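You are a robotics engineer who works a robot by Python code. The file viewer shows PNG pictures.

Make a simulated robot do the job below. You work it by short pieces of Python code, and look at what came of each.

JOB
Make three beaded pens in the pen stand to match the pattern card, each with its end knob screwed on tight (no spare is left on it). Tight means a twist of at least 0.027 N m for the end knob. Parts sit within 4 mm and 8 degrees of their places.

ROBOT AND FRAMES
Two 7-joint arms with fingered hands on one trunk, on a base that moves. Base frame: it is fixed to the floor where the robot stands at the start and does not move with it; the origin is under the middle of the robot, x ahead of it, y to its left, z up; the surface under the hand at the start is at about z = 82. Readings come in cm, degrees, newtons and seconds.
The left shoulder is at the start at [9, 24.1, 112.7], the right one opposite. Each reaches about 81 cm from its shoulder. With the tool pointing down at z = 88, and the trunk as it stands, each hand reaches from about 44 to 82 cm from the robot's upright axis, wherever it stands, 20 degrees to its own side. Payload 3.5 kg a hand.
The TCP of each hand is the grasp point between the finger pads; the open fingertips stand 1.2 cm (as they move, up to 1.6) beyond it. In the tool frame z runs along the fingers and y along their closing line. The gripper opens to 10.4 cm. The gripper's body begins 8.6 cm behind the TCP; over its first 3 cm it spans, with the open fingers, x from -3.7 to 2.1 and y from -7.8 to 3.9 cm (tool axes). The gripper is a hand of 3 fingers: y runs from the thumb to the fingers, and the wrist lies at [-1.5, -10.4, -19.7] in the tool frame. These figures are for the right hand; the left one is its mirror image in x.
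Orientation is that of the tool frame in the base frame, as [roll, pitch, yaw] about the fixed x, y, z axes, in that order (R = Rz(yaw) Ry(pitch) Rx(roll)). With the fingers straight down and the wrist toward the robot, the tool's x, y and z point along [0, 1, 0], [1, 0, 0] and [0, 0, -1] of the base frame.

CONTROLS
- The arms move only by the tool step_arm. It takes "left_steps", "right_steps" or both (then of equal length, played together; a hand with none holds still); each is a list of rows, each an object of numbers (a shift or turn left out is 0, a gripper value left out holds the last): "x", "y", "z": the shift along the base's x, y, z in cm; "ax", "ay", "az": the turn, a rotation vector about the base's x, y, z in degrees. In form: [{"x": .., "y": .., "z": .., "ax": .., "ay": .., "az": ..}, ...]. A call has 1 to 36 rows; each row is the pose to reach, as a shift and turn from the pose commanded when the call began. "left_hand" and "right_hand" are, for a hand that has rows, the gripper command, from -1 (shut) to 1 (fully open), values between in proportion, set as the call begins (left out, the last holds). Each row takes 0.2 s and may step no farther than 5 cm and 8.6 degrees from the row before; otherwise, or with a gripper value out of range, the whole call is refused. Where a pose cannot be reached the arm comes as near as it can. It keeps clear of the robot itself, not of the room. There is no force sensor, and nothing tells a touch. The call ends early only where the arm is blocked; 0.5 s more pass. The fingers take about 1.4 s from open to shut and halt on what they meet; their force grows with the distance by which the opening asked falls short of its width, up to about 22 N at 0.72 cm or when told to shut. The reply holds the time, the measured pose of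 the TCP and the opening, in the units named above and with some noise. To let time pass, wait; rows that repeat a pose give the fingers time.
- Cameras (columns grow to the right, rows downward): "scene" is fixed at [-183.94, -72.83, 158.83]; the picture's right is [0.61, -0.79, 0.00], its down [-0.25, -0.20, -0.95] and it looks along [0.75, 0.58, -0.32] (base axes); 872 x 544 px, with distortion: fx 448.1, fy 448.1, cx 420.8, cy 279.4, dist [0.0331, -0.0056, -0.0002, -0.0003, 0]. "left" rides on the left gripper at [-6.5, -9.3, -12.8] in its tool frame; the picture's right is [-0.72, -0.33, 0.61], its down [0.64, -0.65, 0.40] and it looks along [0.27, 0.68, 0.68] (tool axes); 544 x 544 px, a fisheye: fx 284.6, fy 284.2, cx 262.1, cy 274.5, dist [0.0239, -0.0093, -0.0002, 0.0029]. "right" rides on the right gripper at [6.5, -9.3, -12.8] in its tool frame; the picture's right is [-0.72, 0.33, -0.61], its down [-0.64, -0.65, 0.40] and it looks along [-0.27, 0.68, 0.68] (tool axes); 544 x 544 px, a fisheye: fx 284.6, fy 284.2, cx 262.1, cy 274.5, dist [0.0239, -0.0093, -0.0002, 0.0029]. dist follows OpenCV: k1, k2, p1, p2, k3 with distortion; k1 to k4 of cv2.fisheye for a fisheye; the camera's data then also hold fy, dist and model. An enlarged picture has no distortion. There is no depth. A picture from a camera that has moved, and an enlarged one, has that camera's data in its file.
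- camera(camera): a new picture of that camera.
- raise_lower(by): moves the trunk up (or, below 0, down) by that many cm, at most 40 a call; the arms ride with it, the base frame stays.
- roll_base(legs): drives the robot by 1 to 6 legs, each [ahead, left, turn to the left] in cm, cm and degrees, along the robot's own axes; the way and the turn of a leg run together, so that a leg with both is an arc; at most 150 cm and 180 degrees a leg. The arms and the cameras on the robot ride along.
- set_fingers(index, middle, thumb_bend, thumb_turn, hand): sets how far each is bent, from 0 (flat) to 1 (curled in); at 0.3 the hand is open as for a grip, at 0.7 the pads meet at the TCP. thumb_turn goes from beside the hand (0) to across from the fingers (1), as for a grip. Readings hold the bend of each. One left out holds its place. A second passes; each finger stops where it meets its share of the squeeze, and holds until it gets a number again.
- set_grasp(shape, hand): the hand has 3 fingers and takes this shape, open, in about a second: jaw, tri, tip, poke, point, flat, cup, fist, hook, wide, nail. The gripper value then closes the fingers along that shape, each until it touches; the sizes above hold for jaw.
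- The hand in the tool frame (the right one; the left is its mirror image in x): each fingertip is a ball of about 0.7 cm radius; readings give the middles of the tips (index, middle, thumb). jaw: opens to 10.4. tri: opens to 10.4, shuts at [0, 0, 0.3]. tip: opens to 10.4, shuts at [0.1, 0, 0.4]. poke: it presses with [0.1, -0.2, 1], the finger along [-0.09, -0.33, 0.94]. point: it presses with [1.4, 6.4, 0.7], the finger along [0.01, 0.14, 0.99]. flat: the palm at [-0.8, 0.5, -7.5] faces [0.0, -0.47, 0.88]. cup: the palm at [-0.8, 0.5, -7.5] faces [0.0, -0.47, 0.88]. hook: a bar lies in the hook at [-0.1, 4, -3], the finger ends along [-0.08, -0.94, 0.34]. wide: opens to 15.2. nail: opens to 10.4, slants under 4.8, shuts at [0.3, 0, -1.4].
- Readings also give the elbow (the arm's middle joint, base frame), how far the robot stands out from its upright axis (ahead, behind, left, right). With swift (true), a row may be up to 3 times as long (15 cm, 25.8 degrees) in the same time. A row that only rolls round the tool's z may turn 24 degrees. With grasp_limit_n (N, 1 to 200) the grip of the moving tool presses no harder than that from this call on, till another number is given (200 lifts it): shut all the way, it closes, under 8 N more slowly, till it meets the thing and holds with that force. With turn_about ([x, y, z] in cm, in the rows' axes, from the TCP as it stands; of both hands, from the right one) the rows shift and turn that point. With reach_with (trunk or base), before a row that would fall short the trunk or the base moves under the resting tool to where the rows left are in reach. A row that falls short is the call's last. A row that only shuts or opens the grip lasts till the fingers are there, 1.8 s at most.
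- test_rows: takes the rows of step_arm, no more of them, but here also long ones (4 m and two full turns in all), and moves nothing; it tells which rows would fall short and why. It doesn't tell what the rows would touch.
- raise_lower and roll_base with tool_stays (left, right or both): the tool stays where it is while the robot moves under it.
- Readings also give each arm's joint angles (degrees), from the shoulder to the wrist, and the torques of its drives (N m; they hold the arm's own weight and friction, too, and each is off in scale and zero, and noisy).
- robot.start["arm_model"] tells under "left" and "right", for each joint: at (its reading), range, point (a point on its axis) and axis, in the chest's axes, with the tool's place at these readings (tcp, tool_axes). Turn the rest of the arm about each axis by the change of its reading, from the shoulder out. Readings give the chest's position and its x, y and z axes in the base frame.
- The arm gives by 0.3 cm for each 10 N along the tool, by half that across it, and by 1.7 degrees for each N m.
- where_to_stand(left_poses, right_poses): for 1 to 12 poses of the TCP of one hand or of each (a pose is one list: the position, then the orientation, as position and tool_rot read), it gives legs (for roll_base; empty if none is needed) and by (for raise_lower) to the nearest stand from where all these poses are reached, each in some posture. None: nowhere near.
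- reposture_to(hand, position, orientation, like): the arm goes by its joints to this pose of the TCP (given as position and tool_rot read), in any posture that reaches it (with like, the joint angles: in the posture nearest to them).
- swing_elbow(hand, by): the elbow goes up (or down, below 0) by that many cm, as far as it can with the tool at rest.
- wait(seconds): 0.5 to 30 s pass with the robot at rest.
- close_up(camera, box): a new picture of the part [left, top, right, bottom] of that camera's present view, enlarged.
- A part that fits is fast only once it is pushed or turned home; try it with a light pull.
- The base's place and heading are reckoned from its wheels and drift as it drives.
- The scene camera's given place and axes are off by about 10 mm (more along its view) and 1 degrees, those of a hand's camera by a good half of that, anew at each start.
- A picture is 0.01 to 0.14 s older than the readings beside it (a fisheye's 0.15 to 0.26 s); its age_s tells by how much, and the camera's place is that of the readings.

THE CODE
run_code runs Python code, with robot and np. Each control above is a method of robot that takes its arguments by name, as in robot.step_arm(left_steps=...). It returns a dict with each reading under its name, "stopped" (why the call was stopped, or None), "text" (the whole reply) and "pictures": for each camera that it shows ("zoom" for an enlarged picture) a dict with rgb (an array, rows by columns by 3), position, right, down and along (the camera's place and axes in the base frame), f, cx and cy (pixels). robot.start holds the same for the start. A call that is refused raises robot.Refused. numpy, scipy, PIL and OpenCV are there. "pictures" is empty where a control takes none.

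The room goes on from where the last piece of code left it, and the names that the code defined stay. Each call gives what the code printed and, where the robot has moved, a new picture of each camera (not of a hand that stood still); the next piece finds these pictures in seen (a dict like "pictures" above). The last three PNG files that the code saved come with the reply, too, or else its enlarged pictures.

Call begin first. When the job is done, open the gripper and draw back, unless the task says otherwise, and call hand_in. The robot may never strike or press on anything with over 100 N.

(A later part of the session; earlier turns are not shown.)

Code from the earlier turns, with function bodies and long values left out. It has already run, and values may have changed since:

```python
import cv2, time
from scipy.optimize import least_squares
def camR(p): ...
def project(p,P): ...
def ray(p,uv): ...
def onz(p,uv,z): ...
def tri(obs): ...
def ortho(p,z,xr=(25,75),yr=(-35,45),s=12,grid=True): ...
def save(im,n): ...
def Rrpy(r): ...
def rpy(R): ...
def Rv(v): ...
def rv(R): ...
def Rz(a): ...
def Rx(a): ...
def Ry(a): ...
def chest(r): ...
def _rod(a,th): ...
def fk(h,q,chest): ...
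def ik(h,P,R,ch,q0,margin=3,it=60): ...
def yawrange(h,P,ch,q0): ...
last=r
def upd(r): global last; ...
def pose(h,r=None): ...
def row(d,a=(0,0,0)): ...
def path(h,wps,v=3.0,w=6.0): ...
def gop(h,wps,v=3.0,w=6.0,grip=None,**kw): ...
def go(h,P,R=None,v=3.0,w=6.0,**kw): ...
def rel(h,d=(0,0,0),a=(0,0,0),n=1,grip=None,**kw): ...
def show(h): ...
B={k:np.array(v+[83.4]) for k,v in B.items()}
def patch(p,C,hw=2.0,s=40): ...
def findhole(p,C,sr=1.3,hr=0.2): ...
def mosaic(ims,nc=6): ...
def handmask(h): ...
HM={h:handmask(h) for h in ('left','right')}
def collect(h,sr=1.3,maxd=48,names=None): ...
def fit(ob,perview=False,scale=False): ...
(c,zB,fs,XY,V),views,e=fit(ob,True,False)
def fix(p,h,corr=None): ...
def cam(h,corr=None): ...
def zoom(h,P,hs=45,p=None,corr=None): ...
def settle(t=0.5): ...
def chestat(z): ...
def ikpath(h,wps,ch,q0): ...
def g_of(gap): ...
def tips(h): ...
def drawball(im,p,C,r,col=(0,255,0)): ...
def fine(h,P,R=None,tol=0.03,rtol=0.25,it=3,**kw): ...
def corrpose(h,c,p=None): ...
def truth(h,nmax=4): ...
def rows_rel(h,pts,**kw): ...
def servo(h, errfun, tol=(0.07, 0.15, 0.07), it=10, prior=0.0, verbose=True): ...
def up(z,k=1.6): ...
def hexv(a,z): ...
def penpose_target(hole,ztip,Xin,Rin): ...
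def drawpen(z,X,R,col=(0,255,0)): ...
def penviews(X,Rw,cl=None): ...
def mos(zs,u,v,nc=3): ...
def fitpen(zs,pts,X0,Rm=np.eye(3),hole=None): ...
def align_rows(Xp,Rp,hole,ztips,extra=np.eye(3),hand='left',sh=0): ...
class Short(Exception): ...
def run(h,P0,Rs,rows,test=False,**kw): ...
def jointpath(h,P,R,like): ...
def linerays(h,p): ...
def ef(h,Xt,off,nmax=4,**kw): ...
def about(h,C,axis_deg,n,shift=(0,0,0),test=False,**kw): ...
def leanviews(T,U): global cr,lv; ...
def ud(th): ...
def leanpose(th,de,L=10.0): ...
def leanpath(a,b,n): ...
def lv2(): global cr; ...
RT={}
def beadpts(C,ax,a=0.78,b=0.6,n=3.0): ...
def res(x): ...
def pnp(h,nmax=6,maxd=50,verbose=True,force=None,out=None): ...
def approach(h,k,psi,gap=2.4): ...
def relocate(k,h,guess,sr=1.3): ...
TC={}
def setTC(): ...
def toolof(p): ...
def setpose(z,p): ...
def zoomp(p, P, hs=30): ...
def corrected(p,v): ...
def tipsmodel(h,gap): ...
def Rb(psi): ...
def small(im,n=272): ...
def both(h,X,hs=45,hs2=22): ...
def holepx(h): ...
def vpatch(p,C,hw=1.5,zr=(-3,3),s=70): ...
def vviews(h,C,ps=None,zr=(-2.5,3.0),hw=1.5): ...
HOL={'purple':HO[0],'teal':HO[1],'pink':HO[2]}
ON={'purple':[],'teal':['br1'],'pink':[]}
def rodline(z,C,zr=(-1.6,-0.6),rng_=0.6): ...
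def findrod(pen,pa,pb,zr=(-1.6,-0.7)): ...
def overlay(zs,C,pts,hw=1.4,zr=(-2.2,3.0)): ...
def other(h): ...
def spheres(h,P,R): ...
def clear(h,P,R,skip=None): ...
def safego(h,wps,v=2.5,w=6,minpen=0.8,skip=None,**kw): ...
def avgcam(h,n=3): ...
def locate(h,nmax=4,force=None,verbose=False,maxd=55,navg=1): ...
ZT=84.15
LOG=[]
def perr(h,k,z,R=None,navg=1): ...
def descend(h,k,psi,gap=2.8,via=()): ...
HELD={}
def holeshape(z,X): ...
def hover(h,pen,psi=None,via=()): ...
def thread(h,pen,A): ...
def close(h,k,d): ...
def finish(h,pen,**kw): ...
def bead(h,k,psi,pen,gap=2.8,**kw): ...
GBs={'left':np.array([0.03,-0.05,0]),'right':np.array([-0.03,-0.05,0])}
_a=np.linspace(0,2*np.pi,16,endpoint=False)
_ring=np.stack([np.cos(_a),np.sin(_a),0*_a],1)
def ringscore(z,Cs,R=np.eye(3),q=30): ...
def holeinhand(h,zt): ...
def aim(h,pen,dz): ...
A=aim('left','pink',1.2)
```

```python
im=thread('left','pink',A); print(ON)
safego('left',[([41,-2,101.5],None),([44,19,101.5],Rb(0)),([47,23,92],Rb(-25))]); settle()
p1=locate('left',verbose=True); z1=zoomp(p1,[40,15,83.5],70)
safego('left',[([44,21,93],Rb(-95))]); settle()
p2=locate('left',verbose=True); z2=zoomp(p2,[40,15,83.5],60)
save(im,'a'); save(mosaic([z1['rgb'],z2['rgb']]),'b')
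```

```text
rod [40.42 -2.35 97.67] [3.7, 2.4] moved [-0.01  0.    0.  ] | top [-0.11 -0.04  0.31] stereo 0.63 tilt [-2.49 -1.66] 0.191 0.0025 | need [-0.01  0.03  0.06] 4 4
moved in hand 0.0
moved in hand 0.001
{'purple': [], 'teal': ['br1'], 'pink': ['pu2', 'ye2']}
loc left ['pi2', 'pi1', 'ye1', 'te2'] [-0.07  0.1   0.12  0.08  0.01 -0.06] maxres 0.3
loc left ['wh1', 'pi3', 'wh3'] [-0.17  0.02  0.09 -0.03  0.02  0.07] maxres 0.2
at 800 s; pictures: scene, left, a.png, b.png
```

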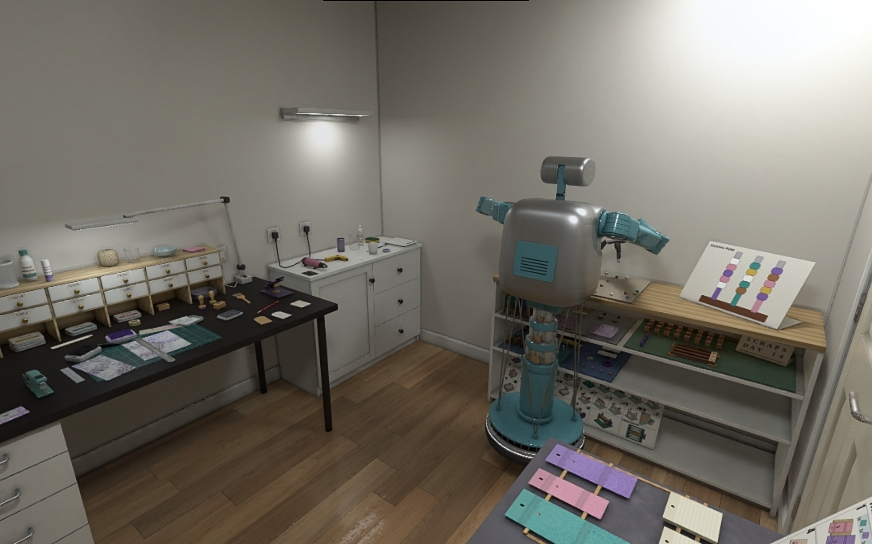

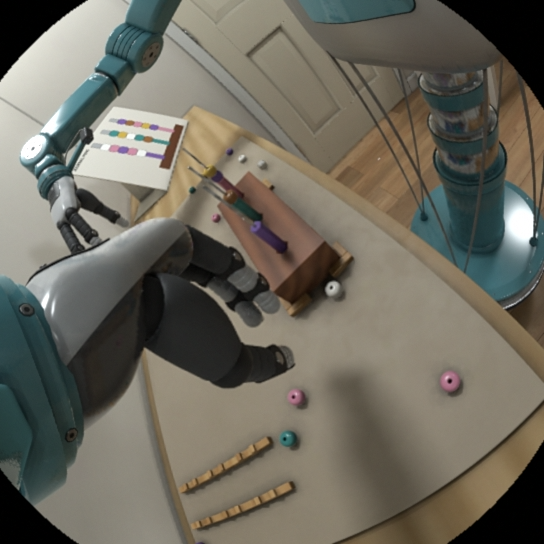

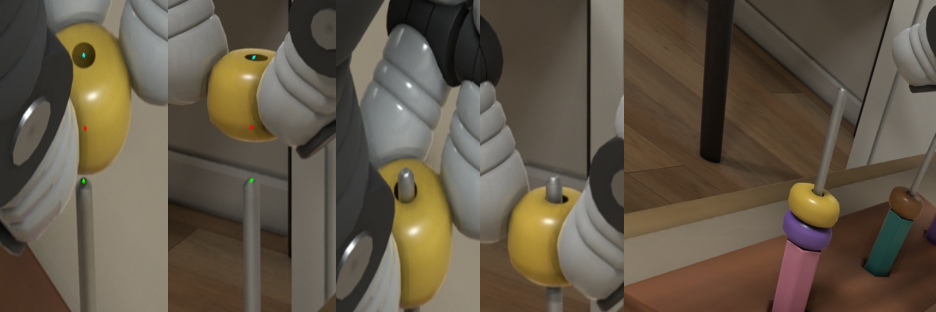

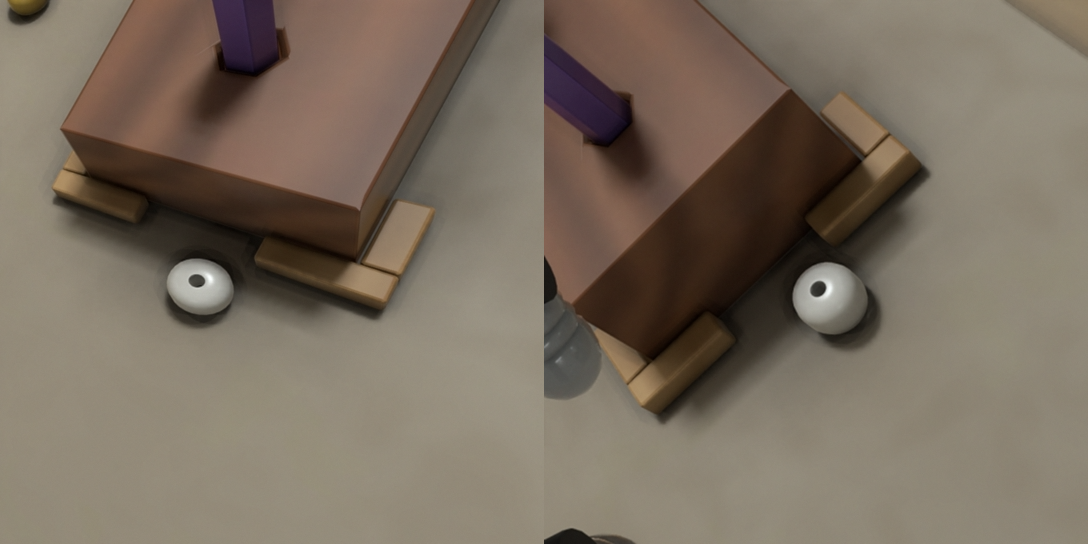

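```python
for a,b in (((255,259),(820,234)),((385,305),(911,151)),((137,216),(727,331)),((54,187),(645,406)),((359,208),(790,90))):
    X,e=tri([(z1,a),(z2,(b[0]-544,b[1]))]); print(X,e[0].round(2))
def blockclear(psi,gap):
    R=Rb(psi); P=np.r_[B['wh1'][:2],ZT]-R@GBs['left']; out=[]
    for t,r in zip(P+tipsmodel('left',gap)@R.T,(0.75,0.75,0.82)):
        out.append(min(np.linalg.norm(np.maximum(np.maximum(np.array(lo)-t,t-np.array(hi)),0))-r for lo,hi in (((36.2,13.9,0),(39.0,14.72,83.6)),((42.2,13.9,0),(45.1,14.72,83.6)),((37.2,0,0),(44.25,13.85,87)))))
    return np.round(out,2),clear('left',P,R)
for psi in (-10,-5,0,5,10,15): print(psi,blockclear(psi,2.2))
```

```text
[39.01 14.74 83.61] 0.03
[36.26 14.74 83.54] 0.01
[42.3  14.57 83.12] 0.02
[45.06 14.59 83.21] 0.02
[37.21 13.67 86.74] 0.0
-10 (array([-0.1 ,  1.07,  0.75]), {'pens': 2.7, 'stand': -0.3, 'xmax': 45.1, 'hand': 21.6})
-5 (array([-0.16,  1.25,  0.59]), {'pens': 2.9, 'stand': -0.1, 'xmax': 45.1, 'hand': 21.8})
0 (array([-0.15,  1.43,  0.43]), {'pens': 2.9, 'stand': 0.3, 'xmax': 45.0, 'hand': 21.9})
5 (array([-0.08,  1.6 ,  0.27]), {'pens': 2.8, 'stand': 0.6, 'xmax': 45.1, 'hand': 22.1})
10 (array([0.04, 1.77, 0.12]), {'pens': 2.6, 'stand': 0.6, 'xmax': 45.1, 'hand': 22.2})
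15 (array([ 0.19,  1.94, -0.04]), {'pens': 2.5, 'stand': 0.4, 'xmax': 45.1, 'hand': 22.4})
at 800 s; pictures: none, as the robot has not moved
```

```python
def findhole2(z,C,sr=0.5):
    gx,gy=np.meshgrid(np.arange(-sr,sr,0.025),np.arange(-sr,sr,0.025)); Cs=C+np.stack([gx.ravel(),gy.ravel(),0*gx.ravel()],1)
    s=ringscore(z,Cs); X,n,r,e=holeshape(z,Cs[s.argmax()]); return X,s.max(),r,e
def locate(h,nmax=4,force=None,verbose=False,maxd=55,navg=1):
    p=avgcam(h,navg); cand=[]
    for k,C in B.items():
        u,v=project(p,C); d=C-p['position']; D=np.linalg.norm(d)
        if k==force: cand.append((0,k)); continue
        if not(20<u<524 and 20<v<524) or np.hypot(u-262,v-274)>280 or HM[h][int(v),int(u)] or D>maxd or -d[2]/D<0.3: continue
        cand.append((D+(15 if -d[2]/D>0.95 else 0),k))
    ob=[]
    for _,k in sorted(cand):
        D=np.linalg.norm(B[k]-p['position']); z=zoomp(p,B[k],max(22,int(285*2.0/D)))
        try:
            if k==force: X,sc,rad,e=findhole2(z,B[k]); ok=sc>0.25 and e<0.005 and 0.183<rad<0.215
            else: X,sc,rad,im=findhole(z,B[k],0.5); ok=sc>0.35 and 0.183<rad<0.215
        except Exception: continue
        if ok: d=X-z['position']; ob.append((k,d/np.linalg.norm(d)))
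        if len(ob)>=nmax: break
    sg=np.array([.1,.1,.1,.06,.06,.06])/np.sqrt(min(navg,3))
    def res(v):
        R=Rv(v[3:]); return np.concatenate([np.cross(B[k]-p['position']-v[:3],R@d)/0.005 for k,d in ob]+[v/sg])
    s=least_squares(res,np.zeros(6),loss='soft_l1'); q=corrected(p,s.x); q['seen']=[k for k,d in ob]; q['res']=float(np.abs(s.fun[:-6]).max()) if ob else 0
    if verbose: print('loc',h,q['seen'],s.x,'maxres',round(q['res'],1))
    return q
ZT=84.11
g0=GBs['left'].copy(); GBs['left']=np.array([-0.04,-0.05,0])
try:
    safego('left',[([45,22,101],Rb(-30))])
    d,p=descend('left','wh1',9,gap=1.9)
finally: GBs['left']=g0
save(zoomp(p,B['wh1'],65)['rgb'],'a')
```

```text
86.3 [ 0.13 -0.45 -0.1 ] ['wh1', 'ye1', 'te2'] 0.7 rot [0.31 0.11 0.  ] 10.08
  85.2 [-0.    0.03  0.08] ['wh1', 'ye1', 'pi2'] 0.2 rot [-0.08 -0.19 -0.04] 10.19
  84.55 [ 0.08  0.01 -0.  ] ['wh1', 'ye1', 'pi2'] 0.4 rot [-0.08 -0.15 -0.04] 10.29
  84.11 [-0.05  0.13 -0.04] ['wh1', 'ye1', 'pi2'] 0.6 rot [-0.07 -0.12 -0.  ] 10.32
  fix [ 0.01  0.05 -0.04] 10.08
at 827 s; pictures: scene, left, a.png
```

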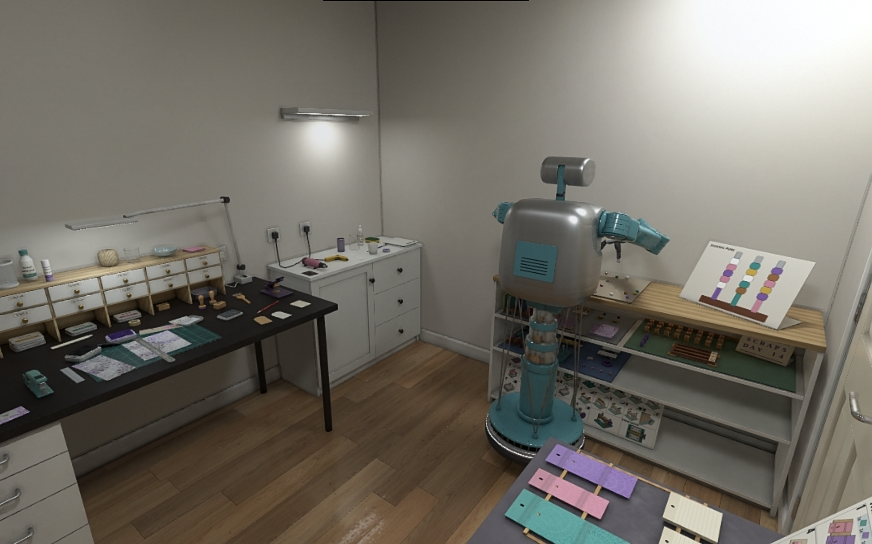

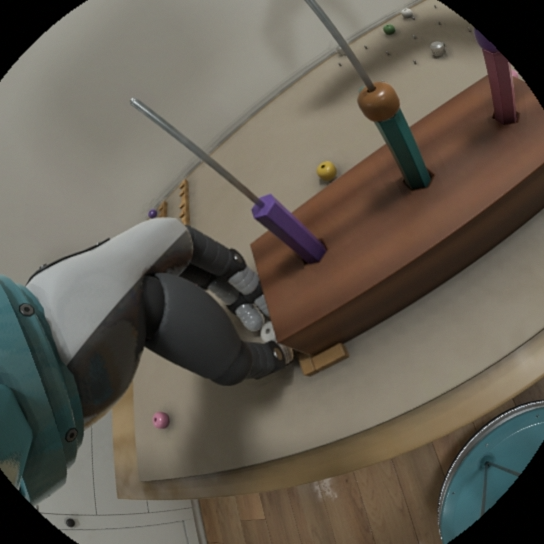

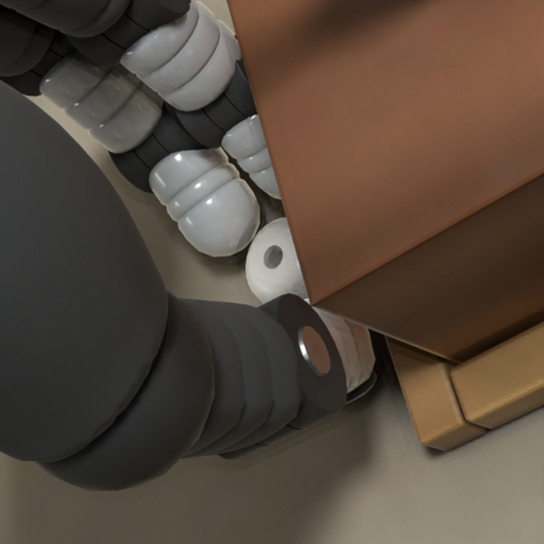

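```python
def close(h,k,d,lim=1.2):
    zt=ZT-d[2]-zB; before=holeinhand(h,zt)
    if last[h+'_finger_gap']>2.3: rel(h,grip=g_of(1.7)); settle()
    rel(h,grip=-1,grasp_limit_n=lim); settle(); a=holeinhand(h,zt)
    rel(h,[0,0,1.2],n=3); b=holeinhand(h,zt); print('hole in hand',before[0],a[0],b[0],'tilt',np.degrees(b[1][:2]),b[2:4],'gap',last[h+'_finger_gap'])
    LOG[:]=[small(b[4]['rgb'],312)]; save(mosaic([before[4]['rgb'],b[4]['rgb']]),'a')
    if np.linalg.norm(b[0]-a[0])>0.1 or np.linalg.norm(b[0]-before[0])>0.27 or b[3]>0.006 or np.abs(b[1][:2]).max()>0.13: raise Short()
    HELD[h]=(k,zt); B.pop(k)
close('left','wh1',d); finish('left','purple')
```

```text
hole in hand [ 0.01 -0.03  0.23] [0.1  0.08 0.23] [0.1  0.08 0.23] tilt [-2.5  -4.12] (0.197, 0.002) gap 1.03
rod [40.71 10.33 97.67] [5.1, 5.5] moved [ 0.09  0.   -0.  ] | top [0.09 0.07 0.21] stereo 0.31 tilt [-3.01 -3.39] 0.193 0.0023 | need [ 0.23 -0.24  0.11] 4 4
rod [40.71 10.33 97.67] [5.3, 5.7] moved [-0.  0.  0.] | top [0.09 0.06 0.2 ] stereo 0.32 tilt [-3.63 -2.5 ] 0.194 0.002 | need [-0.05  0.06 -0.16] 4 4
moved in hand 0.001
moved in hand 0.001
{'purple': ['wh1'], 'teal': ['br1'], 'pink': ['pu2', 'ye2']}
at 864 s; pictures: scene, left, a.png
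```

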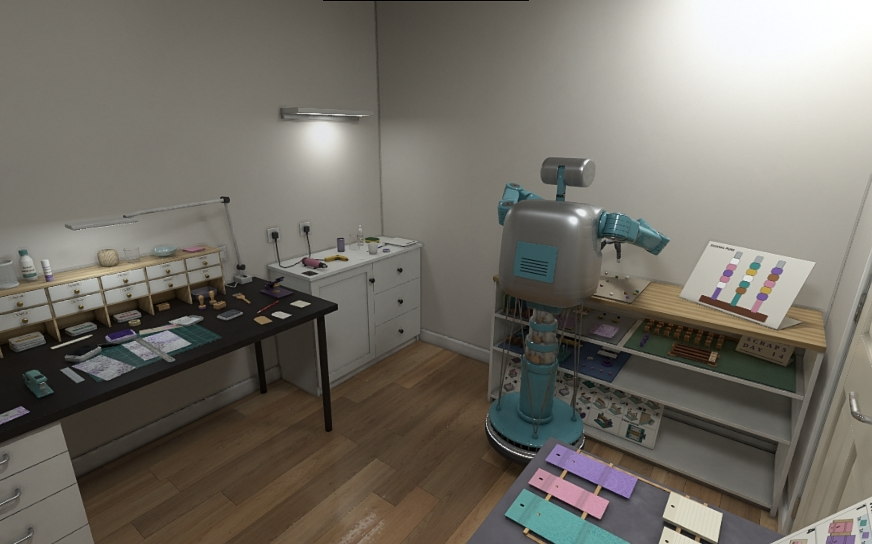

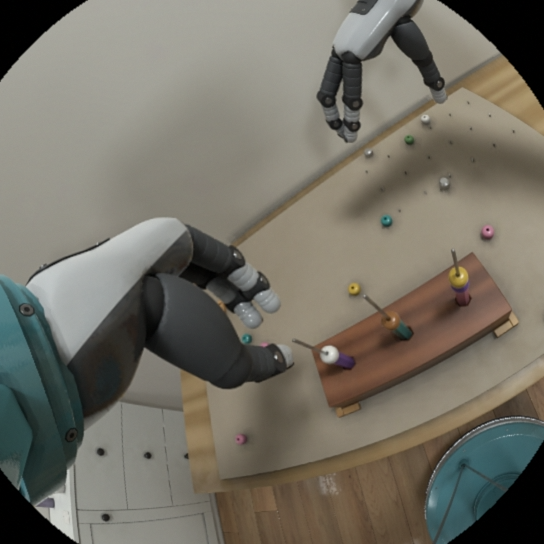

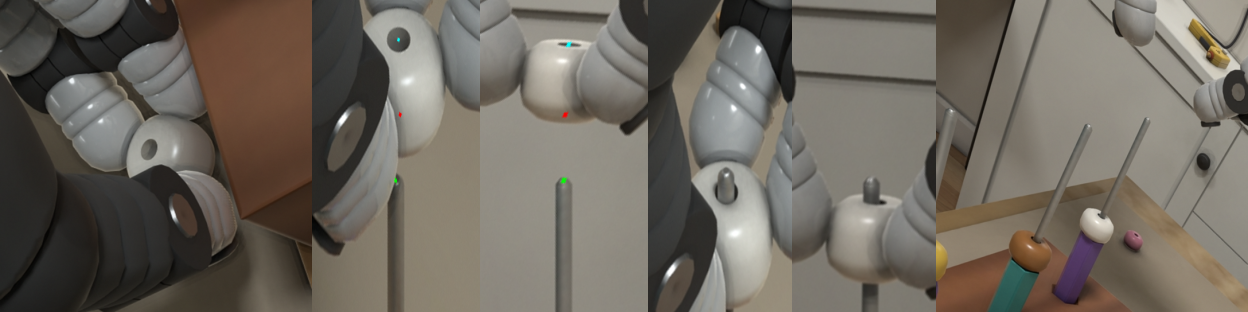

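```python
show('left')
bead('left','pi2',-10,'purple'); show('left')
```

```text
left [40.82, 10.19, 100.68] [-180.0, -0.1, 100.2] gap 2.25 q [110.5, 29.3, -108.4, 133.6, 57.4, -89.6, 117.5] chest [4.07, 0.06, 122.58] t 863.6
left hand would fall short: row 4, 5, 6, 7, 8, 9, 10 (row 4: joint 4 at its end (1 is at the shoulder); short by 1.3 cm and 1.0 degrees; another posture of the arm reaches the last pose; with reach_with the robot looks for a place from which the rows are in reach)
left fingertips at the last pose, as now bent (base frame): [[39.2, 28.2, 85.9], [39.5, 30.0, 85.9], [35.5, 29.8, 86.0]]
Traceback (most recent call last):
  File "code94", line 3, in <module>
    bead('left','pi2',-10,'purple'); show('left')
    ~~~~^^^^^^^^^^^^^^^^^^^^^^^^^^^
  File "code88", line 12, in bead
    d,p=descend(h,k,psi,gap); close(h,k,d); finish(h,pen,**kw)
        ~~~~~~~^^^^^^^^^^^^^
  File "code85", line 59, in descend
    safego(h,wps,grip=g_of(gap),grasp_limit_n=1.5); settle(); z=86.3
    ~~~~~~^^^^^^^^^^^^^^^^^^^^^^^^^^^^^^^^^^^^^^^^
  File "code85", line 25, in safego
    if not t.startswith('every'): print(t); raise Short()
                                            ^^^^^^^^^^^^^
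Short
at 867 s; pictures: scene
```

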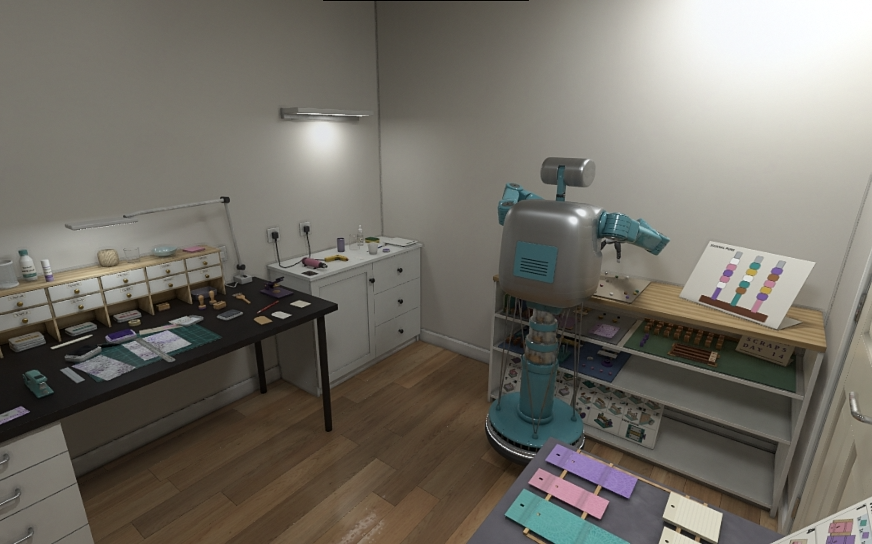

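```python
d,p=descend('left','pi2',-45,via=[([43,18,101],Rb(-30))]); close('left','pi2',d); finish('left','purple',via=[([43,18,101.5],Rb(-25))]); show('left')
```

```text
86.3 [-0.01 -0.1   0.05] ['pi2', 'ye1', 'te2'] 0.4 rot [-0.14  0.25 -0.  ] 6.57
  85.2 [-0.08  0.03 -0.06] ['pi2', 'ye1', 'te2'] 0.7 rot [0.07 0.02 0.03] 6.68
  84.55 [ 0.12 -0.12 -0.13] ['pi2', 'ye1'] 0.4 rot [ 0.08 -0.13 -0.02] 6.69
  84.11 [-0.08  0.11  0.03] ['pi2', 'ye1'] 0.1 rot [ 0.15 -0.05  0.04] 6.65
  fix [ 0.03  0.02 -0.03] 6.53
hole in hand [ 0.06 -0.05  0.22] [0.09 0.09 0.22] [0.1  0.09 0.22] tilt [-3.17 -3.16] (0.196, 0.003) gap 0.98
rod [40.76 10.1  97.67] [5.5, 5.2] moved [ 0.05 -0.22  0.  ] | top [0.08 0.03 0.16] stereo 0.25 tilt [-3.69 -3.65] 0.193 0.0023 | need [ 0.11 -0.21  0.13] 4 4
rod [40.76 10.11 97.67] [5.5, 5.4] moved [0.   0.01 0.  ] | top [0.08 0.03 0.16] stereo 0.26 tilt [-5.24 -3.29] 0.194 0.0022 | need [ 0.08 -0.01 -0.13] 4 4
moved in hand 0.001
moved in hand 0.001
{'purple': ['wh1', 'pi2'], 'teal': ['br1'], 'pink': ['pu2', 'ye2']}
left [40.78, 9.93, 100.78] [179.7, -0.1, 99.8] gap 2.24 q [104.0, 30.9, -102.1, 133.9, 54.7, -94.7, 114.1] chest [3.93, 0.02, 122.71] t 928.0
at 929 s; pictures: scene, a.png
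```

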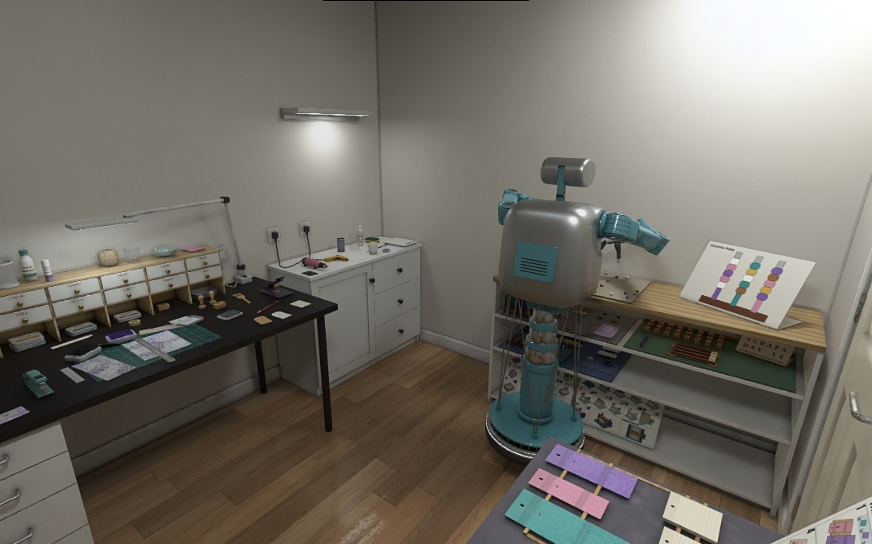

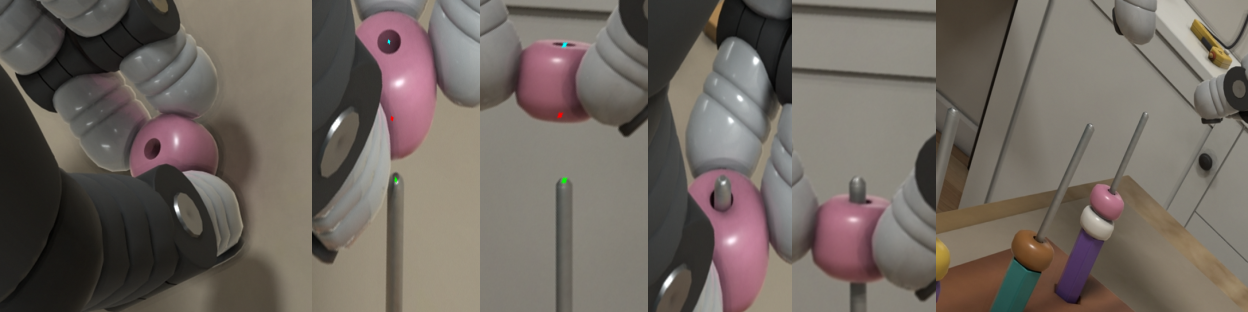

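```python
GBs={'left':np.array([0.06,0.02,0]),'right':np.array([-0.06,0.02,0])}
safego('left',[([41,10,101.5],None),([50,22,101],Rb(10)),([60,42,96],Rb(35))]); settle()
p1=locate('left',verbose=True,navg=3); w1=zoomp(p1,[75,70,8],40); t1=zoomp(p1,[72,36,83],60)
safego('left',[([48,52,100],Rb(50))]); settle()
p2=avgcam('left',4); w2=zoomp(p2,[75,70,8],40)
save(mosaic([p1['rgb'],w1['rgb'],w2['rgb']]),'a'); save(ortho(t1,82.5,(64,78),(26,44),45),'b')
```

```text
loc left ['pu1'] [ 0.03  0.16  0.02  0.01 -0.01  0.  ] maxres 0.1
at 943 s; pictures: scene, left, a.png, b.png
```

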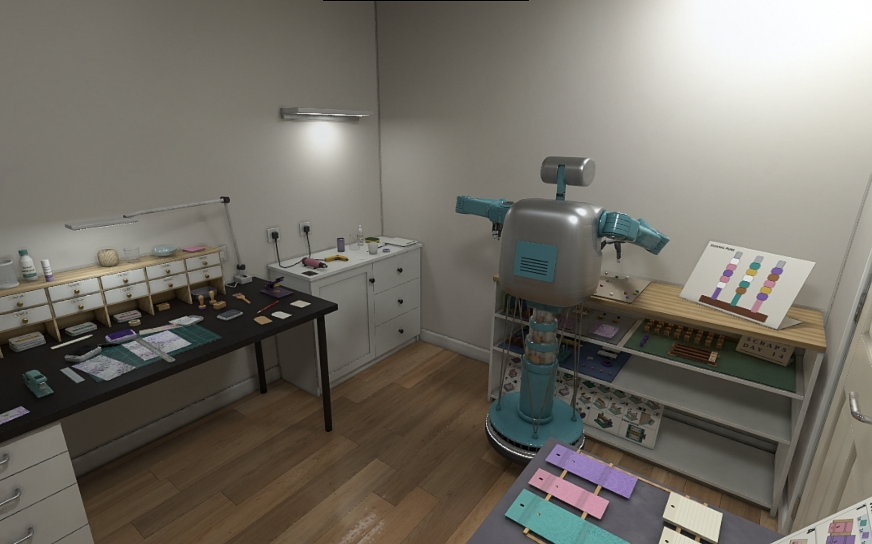

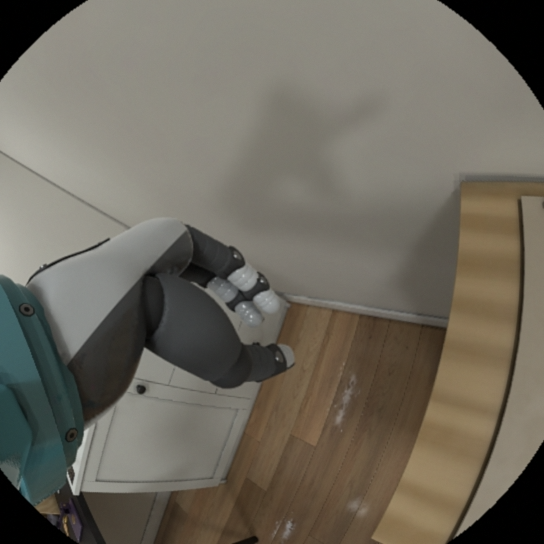

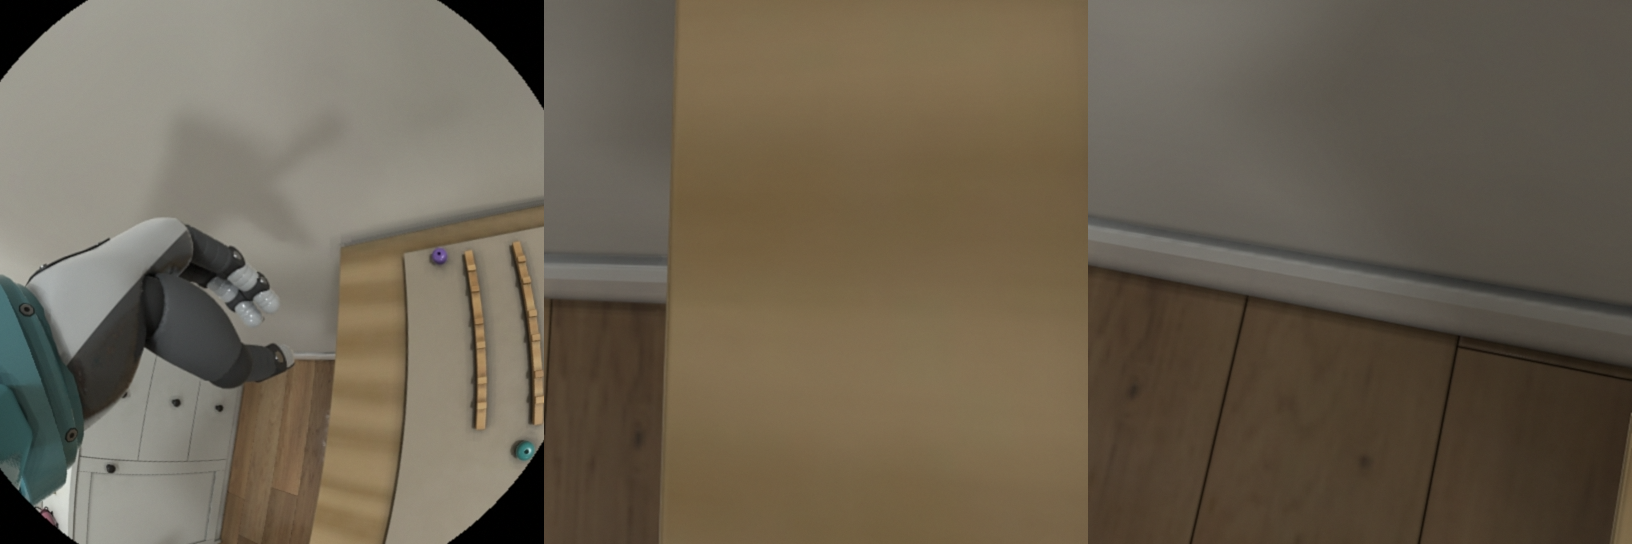

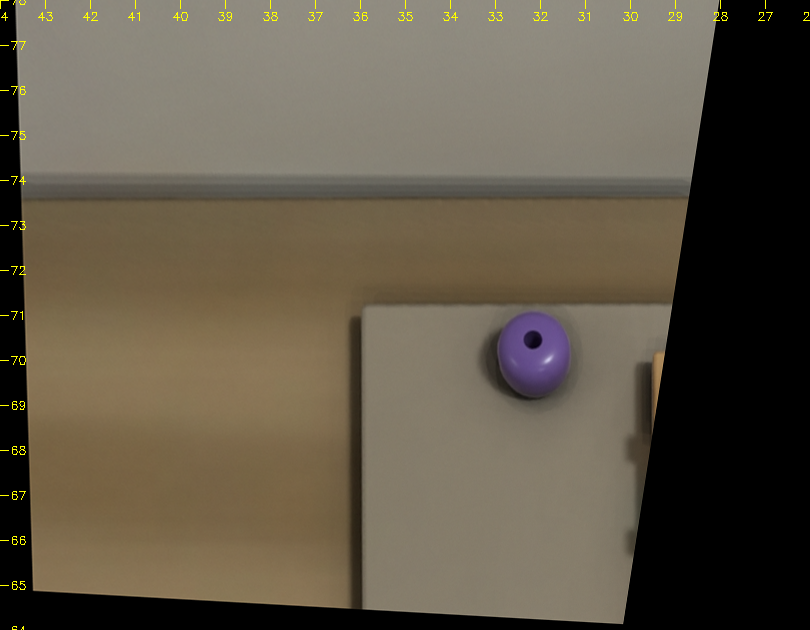

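```python
print('foot',onz(w1,(600-544,301),0),onz(w2,(1360-1088,318),0))
for zz in (6,8,10): print(zz,onz(w1,(600-544,262),zz),onz(w2,(1360-1088,272),zz))
print('rail end',onz(t1,project(t1,np.array([70.15,29.45,82.5])),83.5))
for zc in (108,113,118,122.7):
    ch=chestat(zc)
    for psi in (30,45,60):
        P=np.r_[B['pu1'][:2],84.1]; q,e=ik('left',P,Rb(psi),ch,[70,30,-65,60,20,-70,100]); print(zc,psi,q.round(0),round(e,2),clear('left',P,Rb(psi))['xmax'])
```

```text
foot [72.8 87.7  0. ] [73.05 69.73  0.  ]
6 [74.54 84.73  6.  ] [74.91 68.77  6.  ]
8 [74.18 83.69  8.  ] [74.4  68.23  8.  ]
10 [73.83 82.65 10.  ] [73.88 67.7  10.  ]
rail end [69.63 29.5  83.5 ]
108 30 [ 85.  38. -65.  74.  39. -81.  62.] 0.0 74.7
108 45 [ 85.  33. -64.  70.  34. -90.  74.] 0.02 74.3
108 60 [ 87.  27. -63.  62.  30. -97.  85.] 0.0 73.6
113 30 [ 80.  34. -67.  66.  37. -73.  62.] 0.0 74.7
113 45 [ 80.  29. -66.  61.  32. -81.  75.] 0.01 74.3
113 60 [ 82.  22. -65.  51.  29. -88.  85.] 0.01 73.6
118 30 [ 75.  29. -69.  54.  36. -64.  62.] 0.0 74.7
118 45 [ 76.  23. -68.  48.  31. -72.  74.] 0.01 74.3
118 60 [ 79.  14. -67.  33.  28. -76.  83.] 0.0 73.6
122.7 30 [ 72.  21. -71.  36.  37. -53.  58.] 0.0 74.7
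122.7 45 [ 74.  11. -69.  21.  31. -57.  69.] 0.01 74.3
122.7 60 [ 78.   2. -70.   5.  30. -59.  79.] 1.49 73.6
at 943 s; pictures: none, as the robot has not moved
```

```python
def stepdown(h,k,R,z=86.3):
    for zn in (85.2,84.55,ZT,None):
        d,p,Rc=perr(h,k,z,navg=3); a=rv(R@Rc.T); print(' ',z,d,p['seen'],round(p['res'],1),'rot',a,last[h+'_joint torques'][:4])
        if k not in p['seen']: save(zoomp(p,B[k],60)['rgb'],'a'); raise Short()
        if zn is None: break
        rel(h,d*0.8+[0,0,zn-z],a if z>86 else (0,0,0),n=3); settle(); z=zn
    for i in range(3):
        if np.abs(d[:2]).max()<0.08 and abs(d[2])<0.07: break
        rel(h,d*0.8); settle(); d,p,Rc=perr(h,k,z,navg=3); print('  fix',d,last[h+'_joint torques'][0])
    return d,p
safego('left',[([56,34,104],Rb(45))])
upd(robot.raise_lower(by=-8,tool_stays='right')); show('left'); show('right')
R=Rb(58); xy=B['pu1'][:2]-(R@GBs['left'])[:2]
safego('left',[(np.r_[xy-[2.5,0],90],R),(np.r_[xy-[2,0],86.5],R,1.0)],grip=g_of(1.8)); settle()
d,p,Rc=perr('left','pu1',86.3,navg=3); print(d,p['seen'],last['left_joint torques'])
rel('left',d-[0.3,0,0],n=5); settle(); d,p,Rc=perr('left','pu1',86.3,navg=3); print(d,p['seen'],last['left_joint torques'])
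save(mosaic([zoom('right',[71,31,90],45)['rgb'],zoomp(p,B['pu1'],90)['rgb']]),'a')
```

```text
left [56.14, 34.06, 95.87] [-179.6, 0.0, 135.3] gap 2.24 q [74.7, 50.6, -54.7, 105.9, 39.8, -106.9, 81.7] chest [6.38, 0.05, 115.15] t 949.5
right [58.15, -8.27, 95.9] [169.9, 0.3, 174.9] gap 9.69 q [81.6, 28.4, -59.2, 72.7, 102.0, -72.4, -49.0] chest [6.38, 0.05, 115.15] t 949.5
[ 2.19 -0.24  0.08] ['pu1'] [15.13, 1.82, 3.65, 2.33, -0.61, 0.18, 0.08]
[ 0.29  0.15 -0.23] ['pu1'] [15.11, 1.58, 3.17, 2.7, -0.6, 0.2, 0.12]
at 959 s; pictures: scene, left, a.png
```

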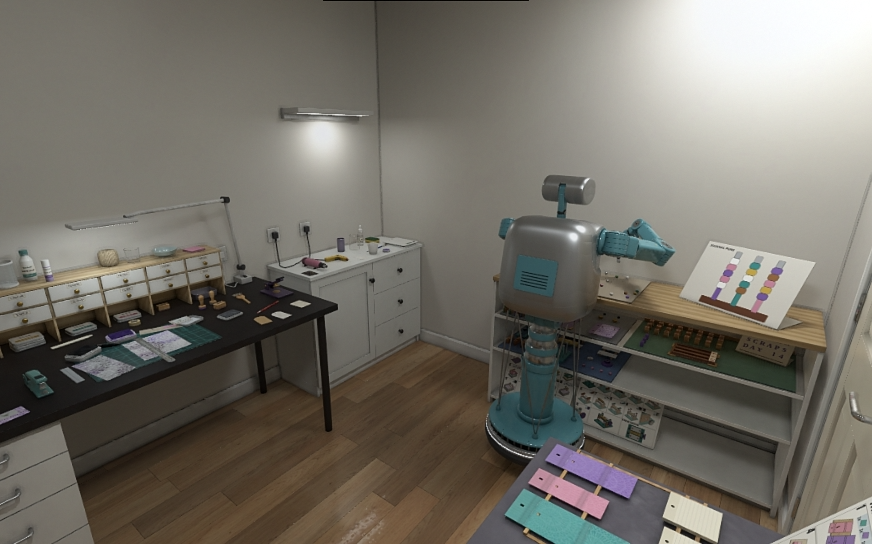

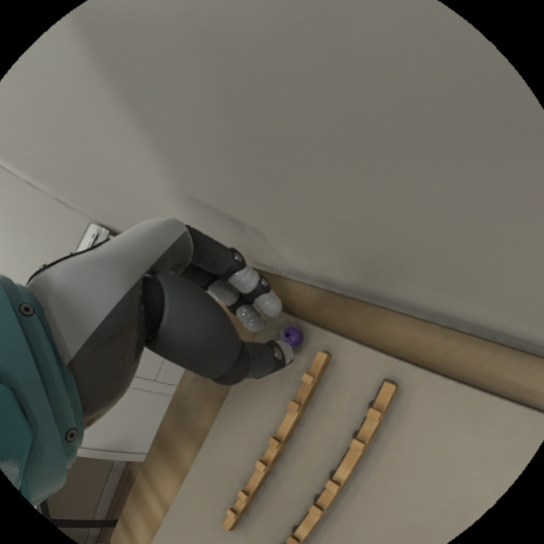

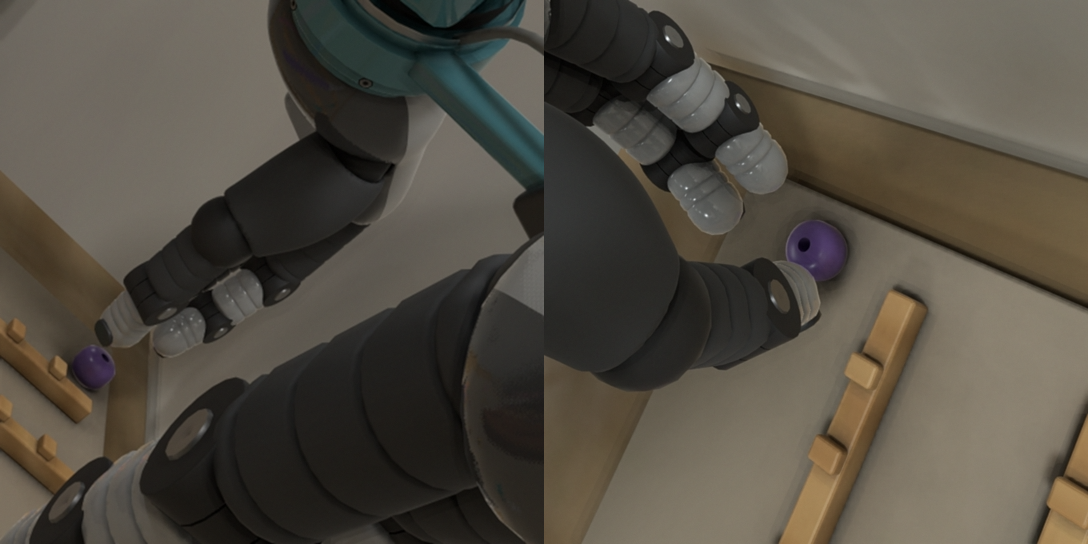

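```python
rel('left',d*0.8,n=2); settle()
d,p=stepdown('left','pu1',R)
save(zoomp(p,B['pu1'],60)['rgb'],'a')
```

```text
86.3 [-0.04  0.   -0.05] ['pu1'] 0.1 rot [-0.12  0.14  0.09] [15.56, 1.45, 2.83, 2.94]
  85.2 [ 0.04  0.04 -0.04] ['pu1'] 0.1 rot [-0.14  0.14  0.1 ] [15.63, 1.74, 3.21, 2.66]
  84.55 [0.05 0.04 0.06] ['pu1'] 0.1 rot [-0.17  0.08  0.11] [15.74, 1.92, 2.77, 2.91]
  84.11 [-0.04  0.02 -0.02] ['pu1'] 0.1 rot [-0.01  0.1   0.06] [14.7, 1.3, 2.76, 2.75]
at 974 s; pictures: scene, left, a.png
```

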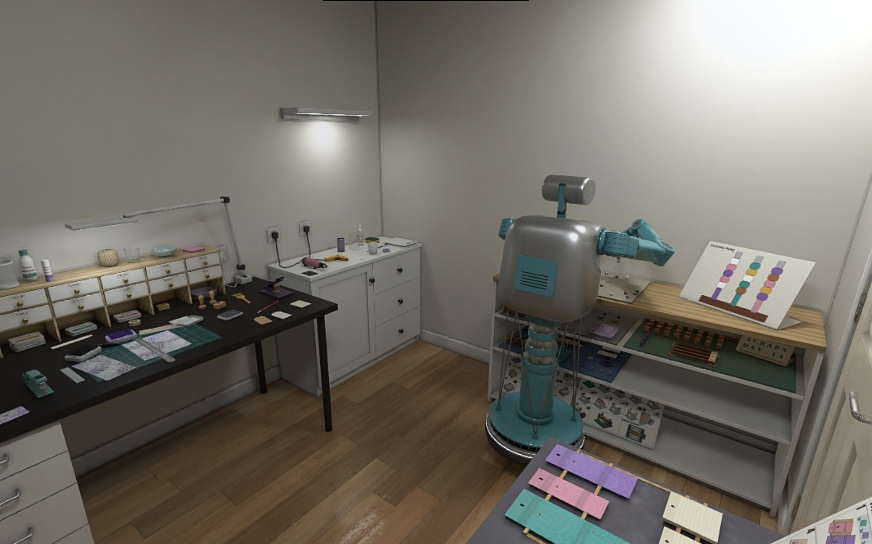

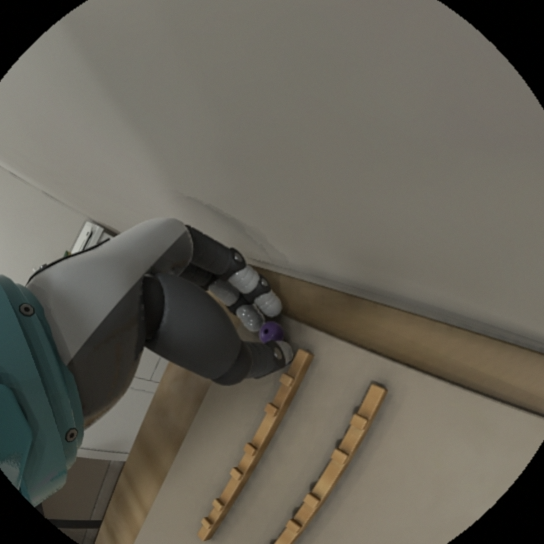

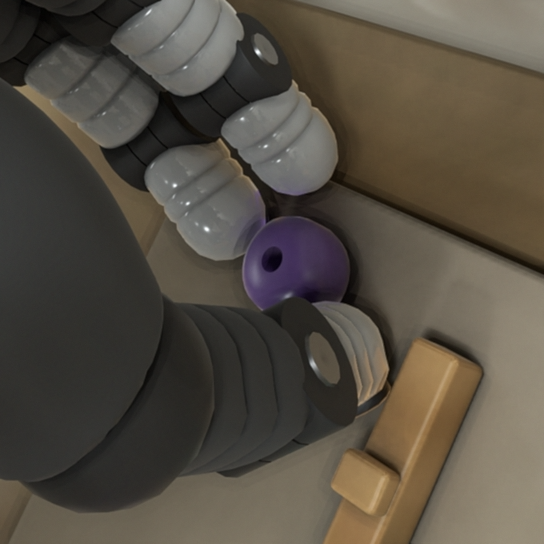

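```python
rel('left',[0,0,0.05]); settle(); print(last['left_joint torques'][:4])
close('left','pu1',d)
P,Rc=pose('left'); go('left',P+[-3,0,1],None,v=0.7)
safego('left',[([58,30,96],Rb(35)),([54,26,98],Rb(15))],v=2)
upd(robot.raise_lower(by=9,tool_stays='both')); show('left'); show('right')
finish('left','purple')
```

```text
[15.46, 1.3, 2.62, 2.85]
hole in hand [ 0.12 -0.09  0.21] [ 0.06 -0.06  0.21] [ 0.04 -0.1   0.21] tilt [1.43 0.75] (0.189, 0.0033) gap 0.56
left [53.9, 25.78, 97.95] [179.9, 0.2, 105.4] gap 0.55 q [64.1, 48.8, -61.1, 109.0, 37.7, -85.5, 67.0] chest [3.72, -0.0, 124.18] t 990.2
right [58.17, -8.21, 95.79] [169.9, 0.2, 174.9] gap 9.69 q [71.7, 21.9, -61.1, 56.6, 102.1, -68.2, -64.0] chest [3.72, -0.0, 124.18] t 990.2
rod [40.41 10.29 97.67] [5.6, 5.5] moved [-0.35  0.19  0.  ] | top [ 0.04 -0.05  0.29] stereo 0.42 tilt [ 1.63 -0.36] 0.188 0.0025 | need [-0.34 -0.06 -0.1 ] 4 4
rod [40.41 10.29 97.67] [4.8, 5.6] moved [-0.01 -0.01  0.  ] | top [ 0.03 -0.06  0.28] stereo 0.4 tilt [1.26 0.37] 0.191 0.0025 | need [-0.14  0.09  0.01] 4 4
doubtful
Traceback (most recent call last):
  File "code100", line 7, in <module>
    finish('left','purple')
    ~~~~~~^^^^^^^^^^^^^^^^^
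  File "code88", line 10, in finish
    A=hover(h,pen,**kw); im=thread(h,pen,A); save(np.hstack(LOG+[im]),'a'); print(ON)
                            ~~~~~~^^^^^^^^^
  File "code87", line 7, in thread
    if min(A['q'])<1.0 or np.linalg.norm(A['d'][:2])>0.15: save(A['im'],'a'); print('doubtful'); raise Short()
                                                                                                 ^^^^^^^^^^^^^
Short
at 1008 s; pictures: scene, left, a.png
```

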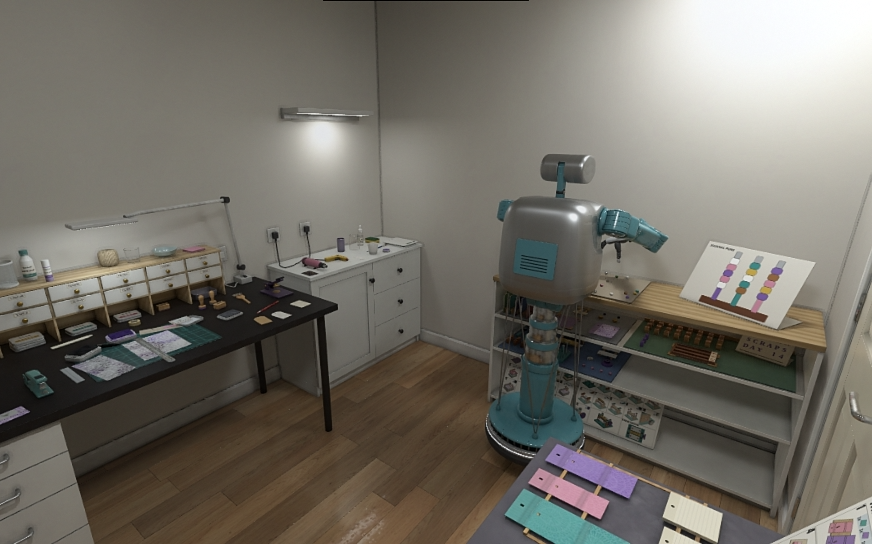

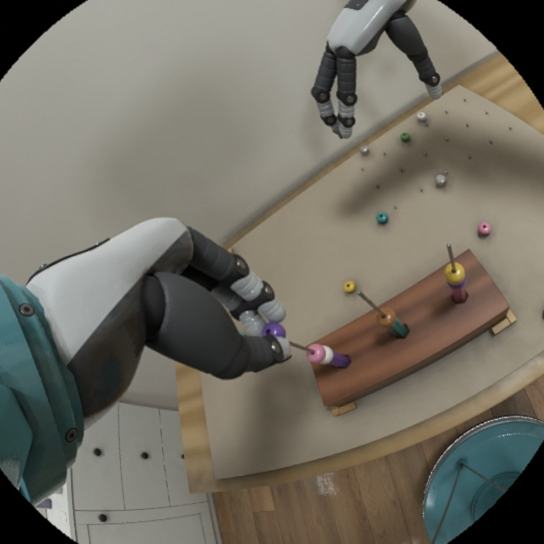

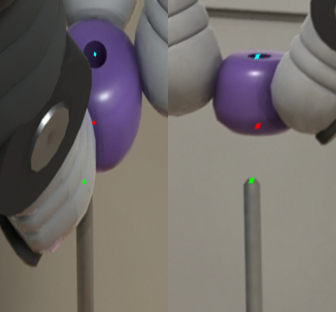

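```python
def thread(h,pen,A):
    def chk(A):
        if min(A['q'])<1.0 or np.abs(A['ax'][:2]).max()>0.14 or A['e']>0.006 or np.linalg.norm(A['d'])>1: save(A['im'],'a'); print('doubtful'); raise Short()
    chk(A); RT[pen]=A['X']
    for i in range(5):
        if np.linalg.norm(A['d'][:2])<=0.1: break
        dz=max(A['dz']-0.15,0.8); rel(h,A['d']*(1 if i==0 and np.linalg.norm(A['d'])>0.25 else 0.7)+[0,0,dz-A['dz']],n=2); settle(); A=aim(h,pen,dz); chk(A)
    else: print('not converged'); save(A['im'],'a'); raise Short()
    rel(h,A['d']*[0.7,0.7,1]+[0,0,-0.3],n=2); rel(h,[0,0,-(A['dz']-0.3)-0.35],n=6)
    t1=holeinhand(h,HELD[h][1]); mv=np.linalg.norm(t1[0]-A['top'])
    if mv<0.07:
        rel(h,[0,0,-0.3],n=2); t1=holeinhand(h,HELD[h][1]); mv=np.linalg.norm(t1[0]-A['top'])
    print('moved in hand',round(mv,3))
    if mv>=0.07:
        im=vviews(h,RT[pen]); rel(h,[0,0,1.5],n=4); save(mosaic([A['im'],im]),'a'); print('bead pushed'); raise Short()
    rel(h,[0,0,-0.75],n=4); im=vviews(h,RT[pen],zr=(-2.2,3.0),hw=1.2); im=cv2.resize(im,None,fx=312/im.shape[0],fy=312/im.shape[0])
    rel(h,grip=g_of(2.4)); settle(); rel(h,[0,0,3.2],n=3); ON[pen].append(HELD.pop(h)[0])
    fin=small(zoom(other(h),[40.7,HOL[pen][1],94],50)['rgb'],312)
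    return np.hstack([A['im'],im,fin])
A=aim('left','purple',0.95); save(thread('left','purple',A),'b'); print(ON)
bead('left','pi1',-20,'purple')
```

```text
rod [40.41 10.28 97.67] [5.1, 5.6] moved [-0.01 -0.01  0.  ] | top [ 0.04 -0.05  0.29] stereo 0.39 tilt [1.12 0.54] 0.189 0.0025 | need [-0.15  0.09  0.01] 4 4
rod [40.41 10.28 97.67] [5.3, 5.3] moved [0. 0. 0.] | top [ 0.03 -0.06  0.28] stereo 0.41 tilt [1.  0.3] 0.191 0.0024 | need [-0.06 -0.01 -0.01] 4 4
moved in hand 0.003
{'purple': ['wh1', 'pi2', 'pu1'], 'teal': ['br1'], 'pink': ['pu2', 'ye2']}
  86.3 [-0.07 -0.19  0.05] ['pi1', 'ye1', 'te2'] 0.1 rot [ 0.25 -0.13 -0.  ] 10.11
  85.2 [0.02 0.05 0.  ] ['pi1', 'ye1', 'te2'] 0.5 rot [-0.07  0.32 -0.03] 10.12
  84.55 [ 0.01 -0.01 -0.08] ['pi1', 'ye1', 'te2'] 0.8 rot [-0.09  0.22 -0.06] 10.17
  84.11 [ 0.01 -0.01  0.01] ['pi1', 'ye1', 'te2'] 2.2 rot [-0.04  0.22 -0.04] 9.23
hole in hand [0.06 0.05 0.19] [0.1  0.09 0.19] [0.29 0.08 0.19] tilt [31.56  6.16] (0.152, 0.011) gap 0.89
Traceback (most recent call last):
  File "code101", line 22, in <module>
    bead('left','pi1',-20,'purple')
    ~~~~^^^^^^^^^^^^^^^^^^^^^^^^^^^
  File "code88", line 12, in bead
    d,p=descend(h,k,psi,gap); close(h,k,d); finish(h,pen,**kw)
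                              ~~~~~^^^^^^^
  File "code93", line 8, in close
    if np.linalg.norm(b[0]-a[0])>0.1 or np.linalg.norm(b[0]-before[0])>0.27 or b[3]>0.006 or np.abs(b[1][:2]).max()>0.13: raise Short()
                                                                                                                          ^^^^^^^^^^^^^
Short
at 1063 s; pictures: scene, left, b.png, a.png
```

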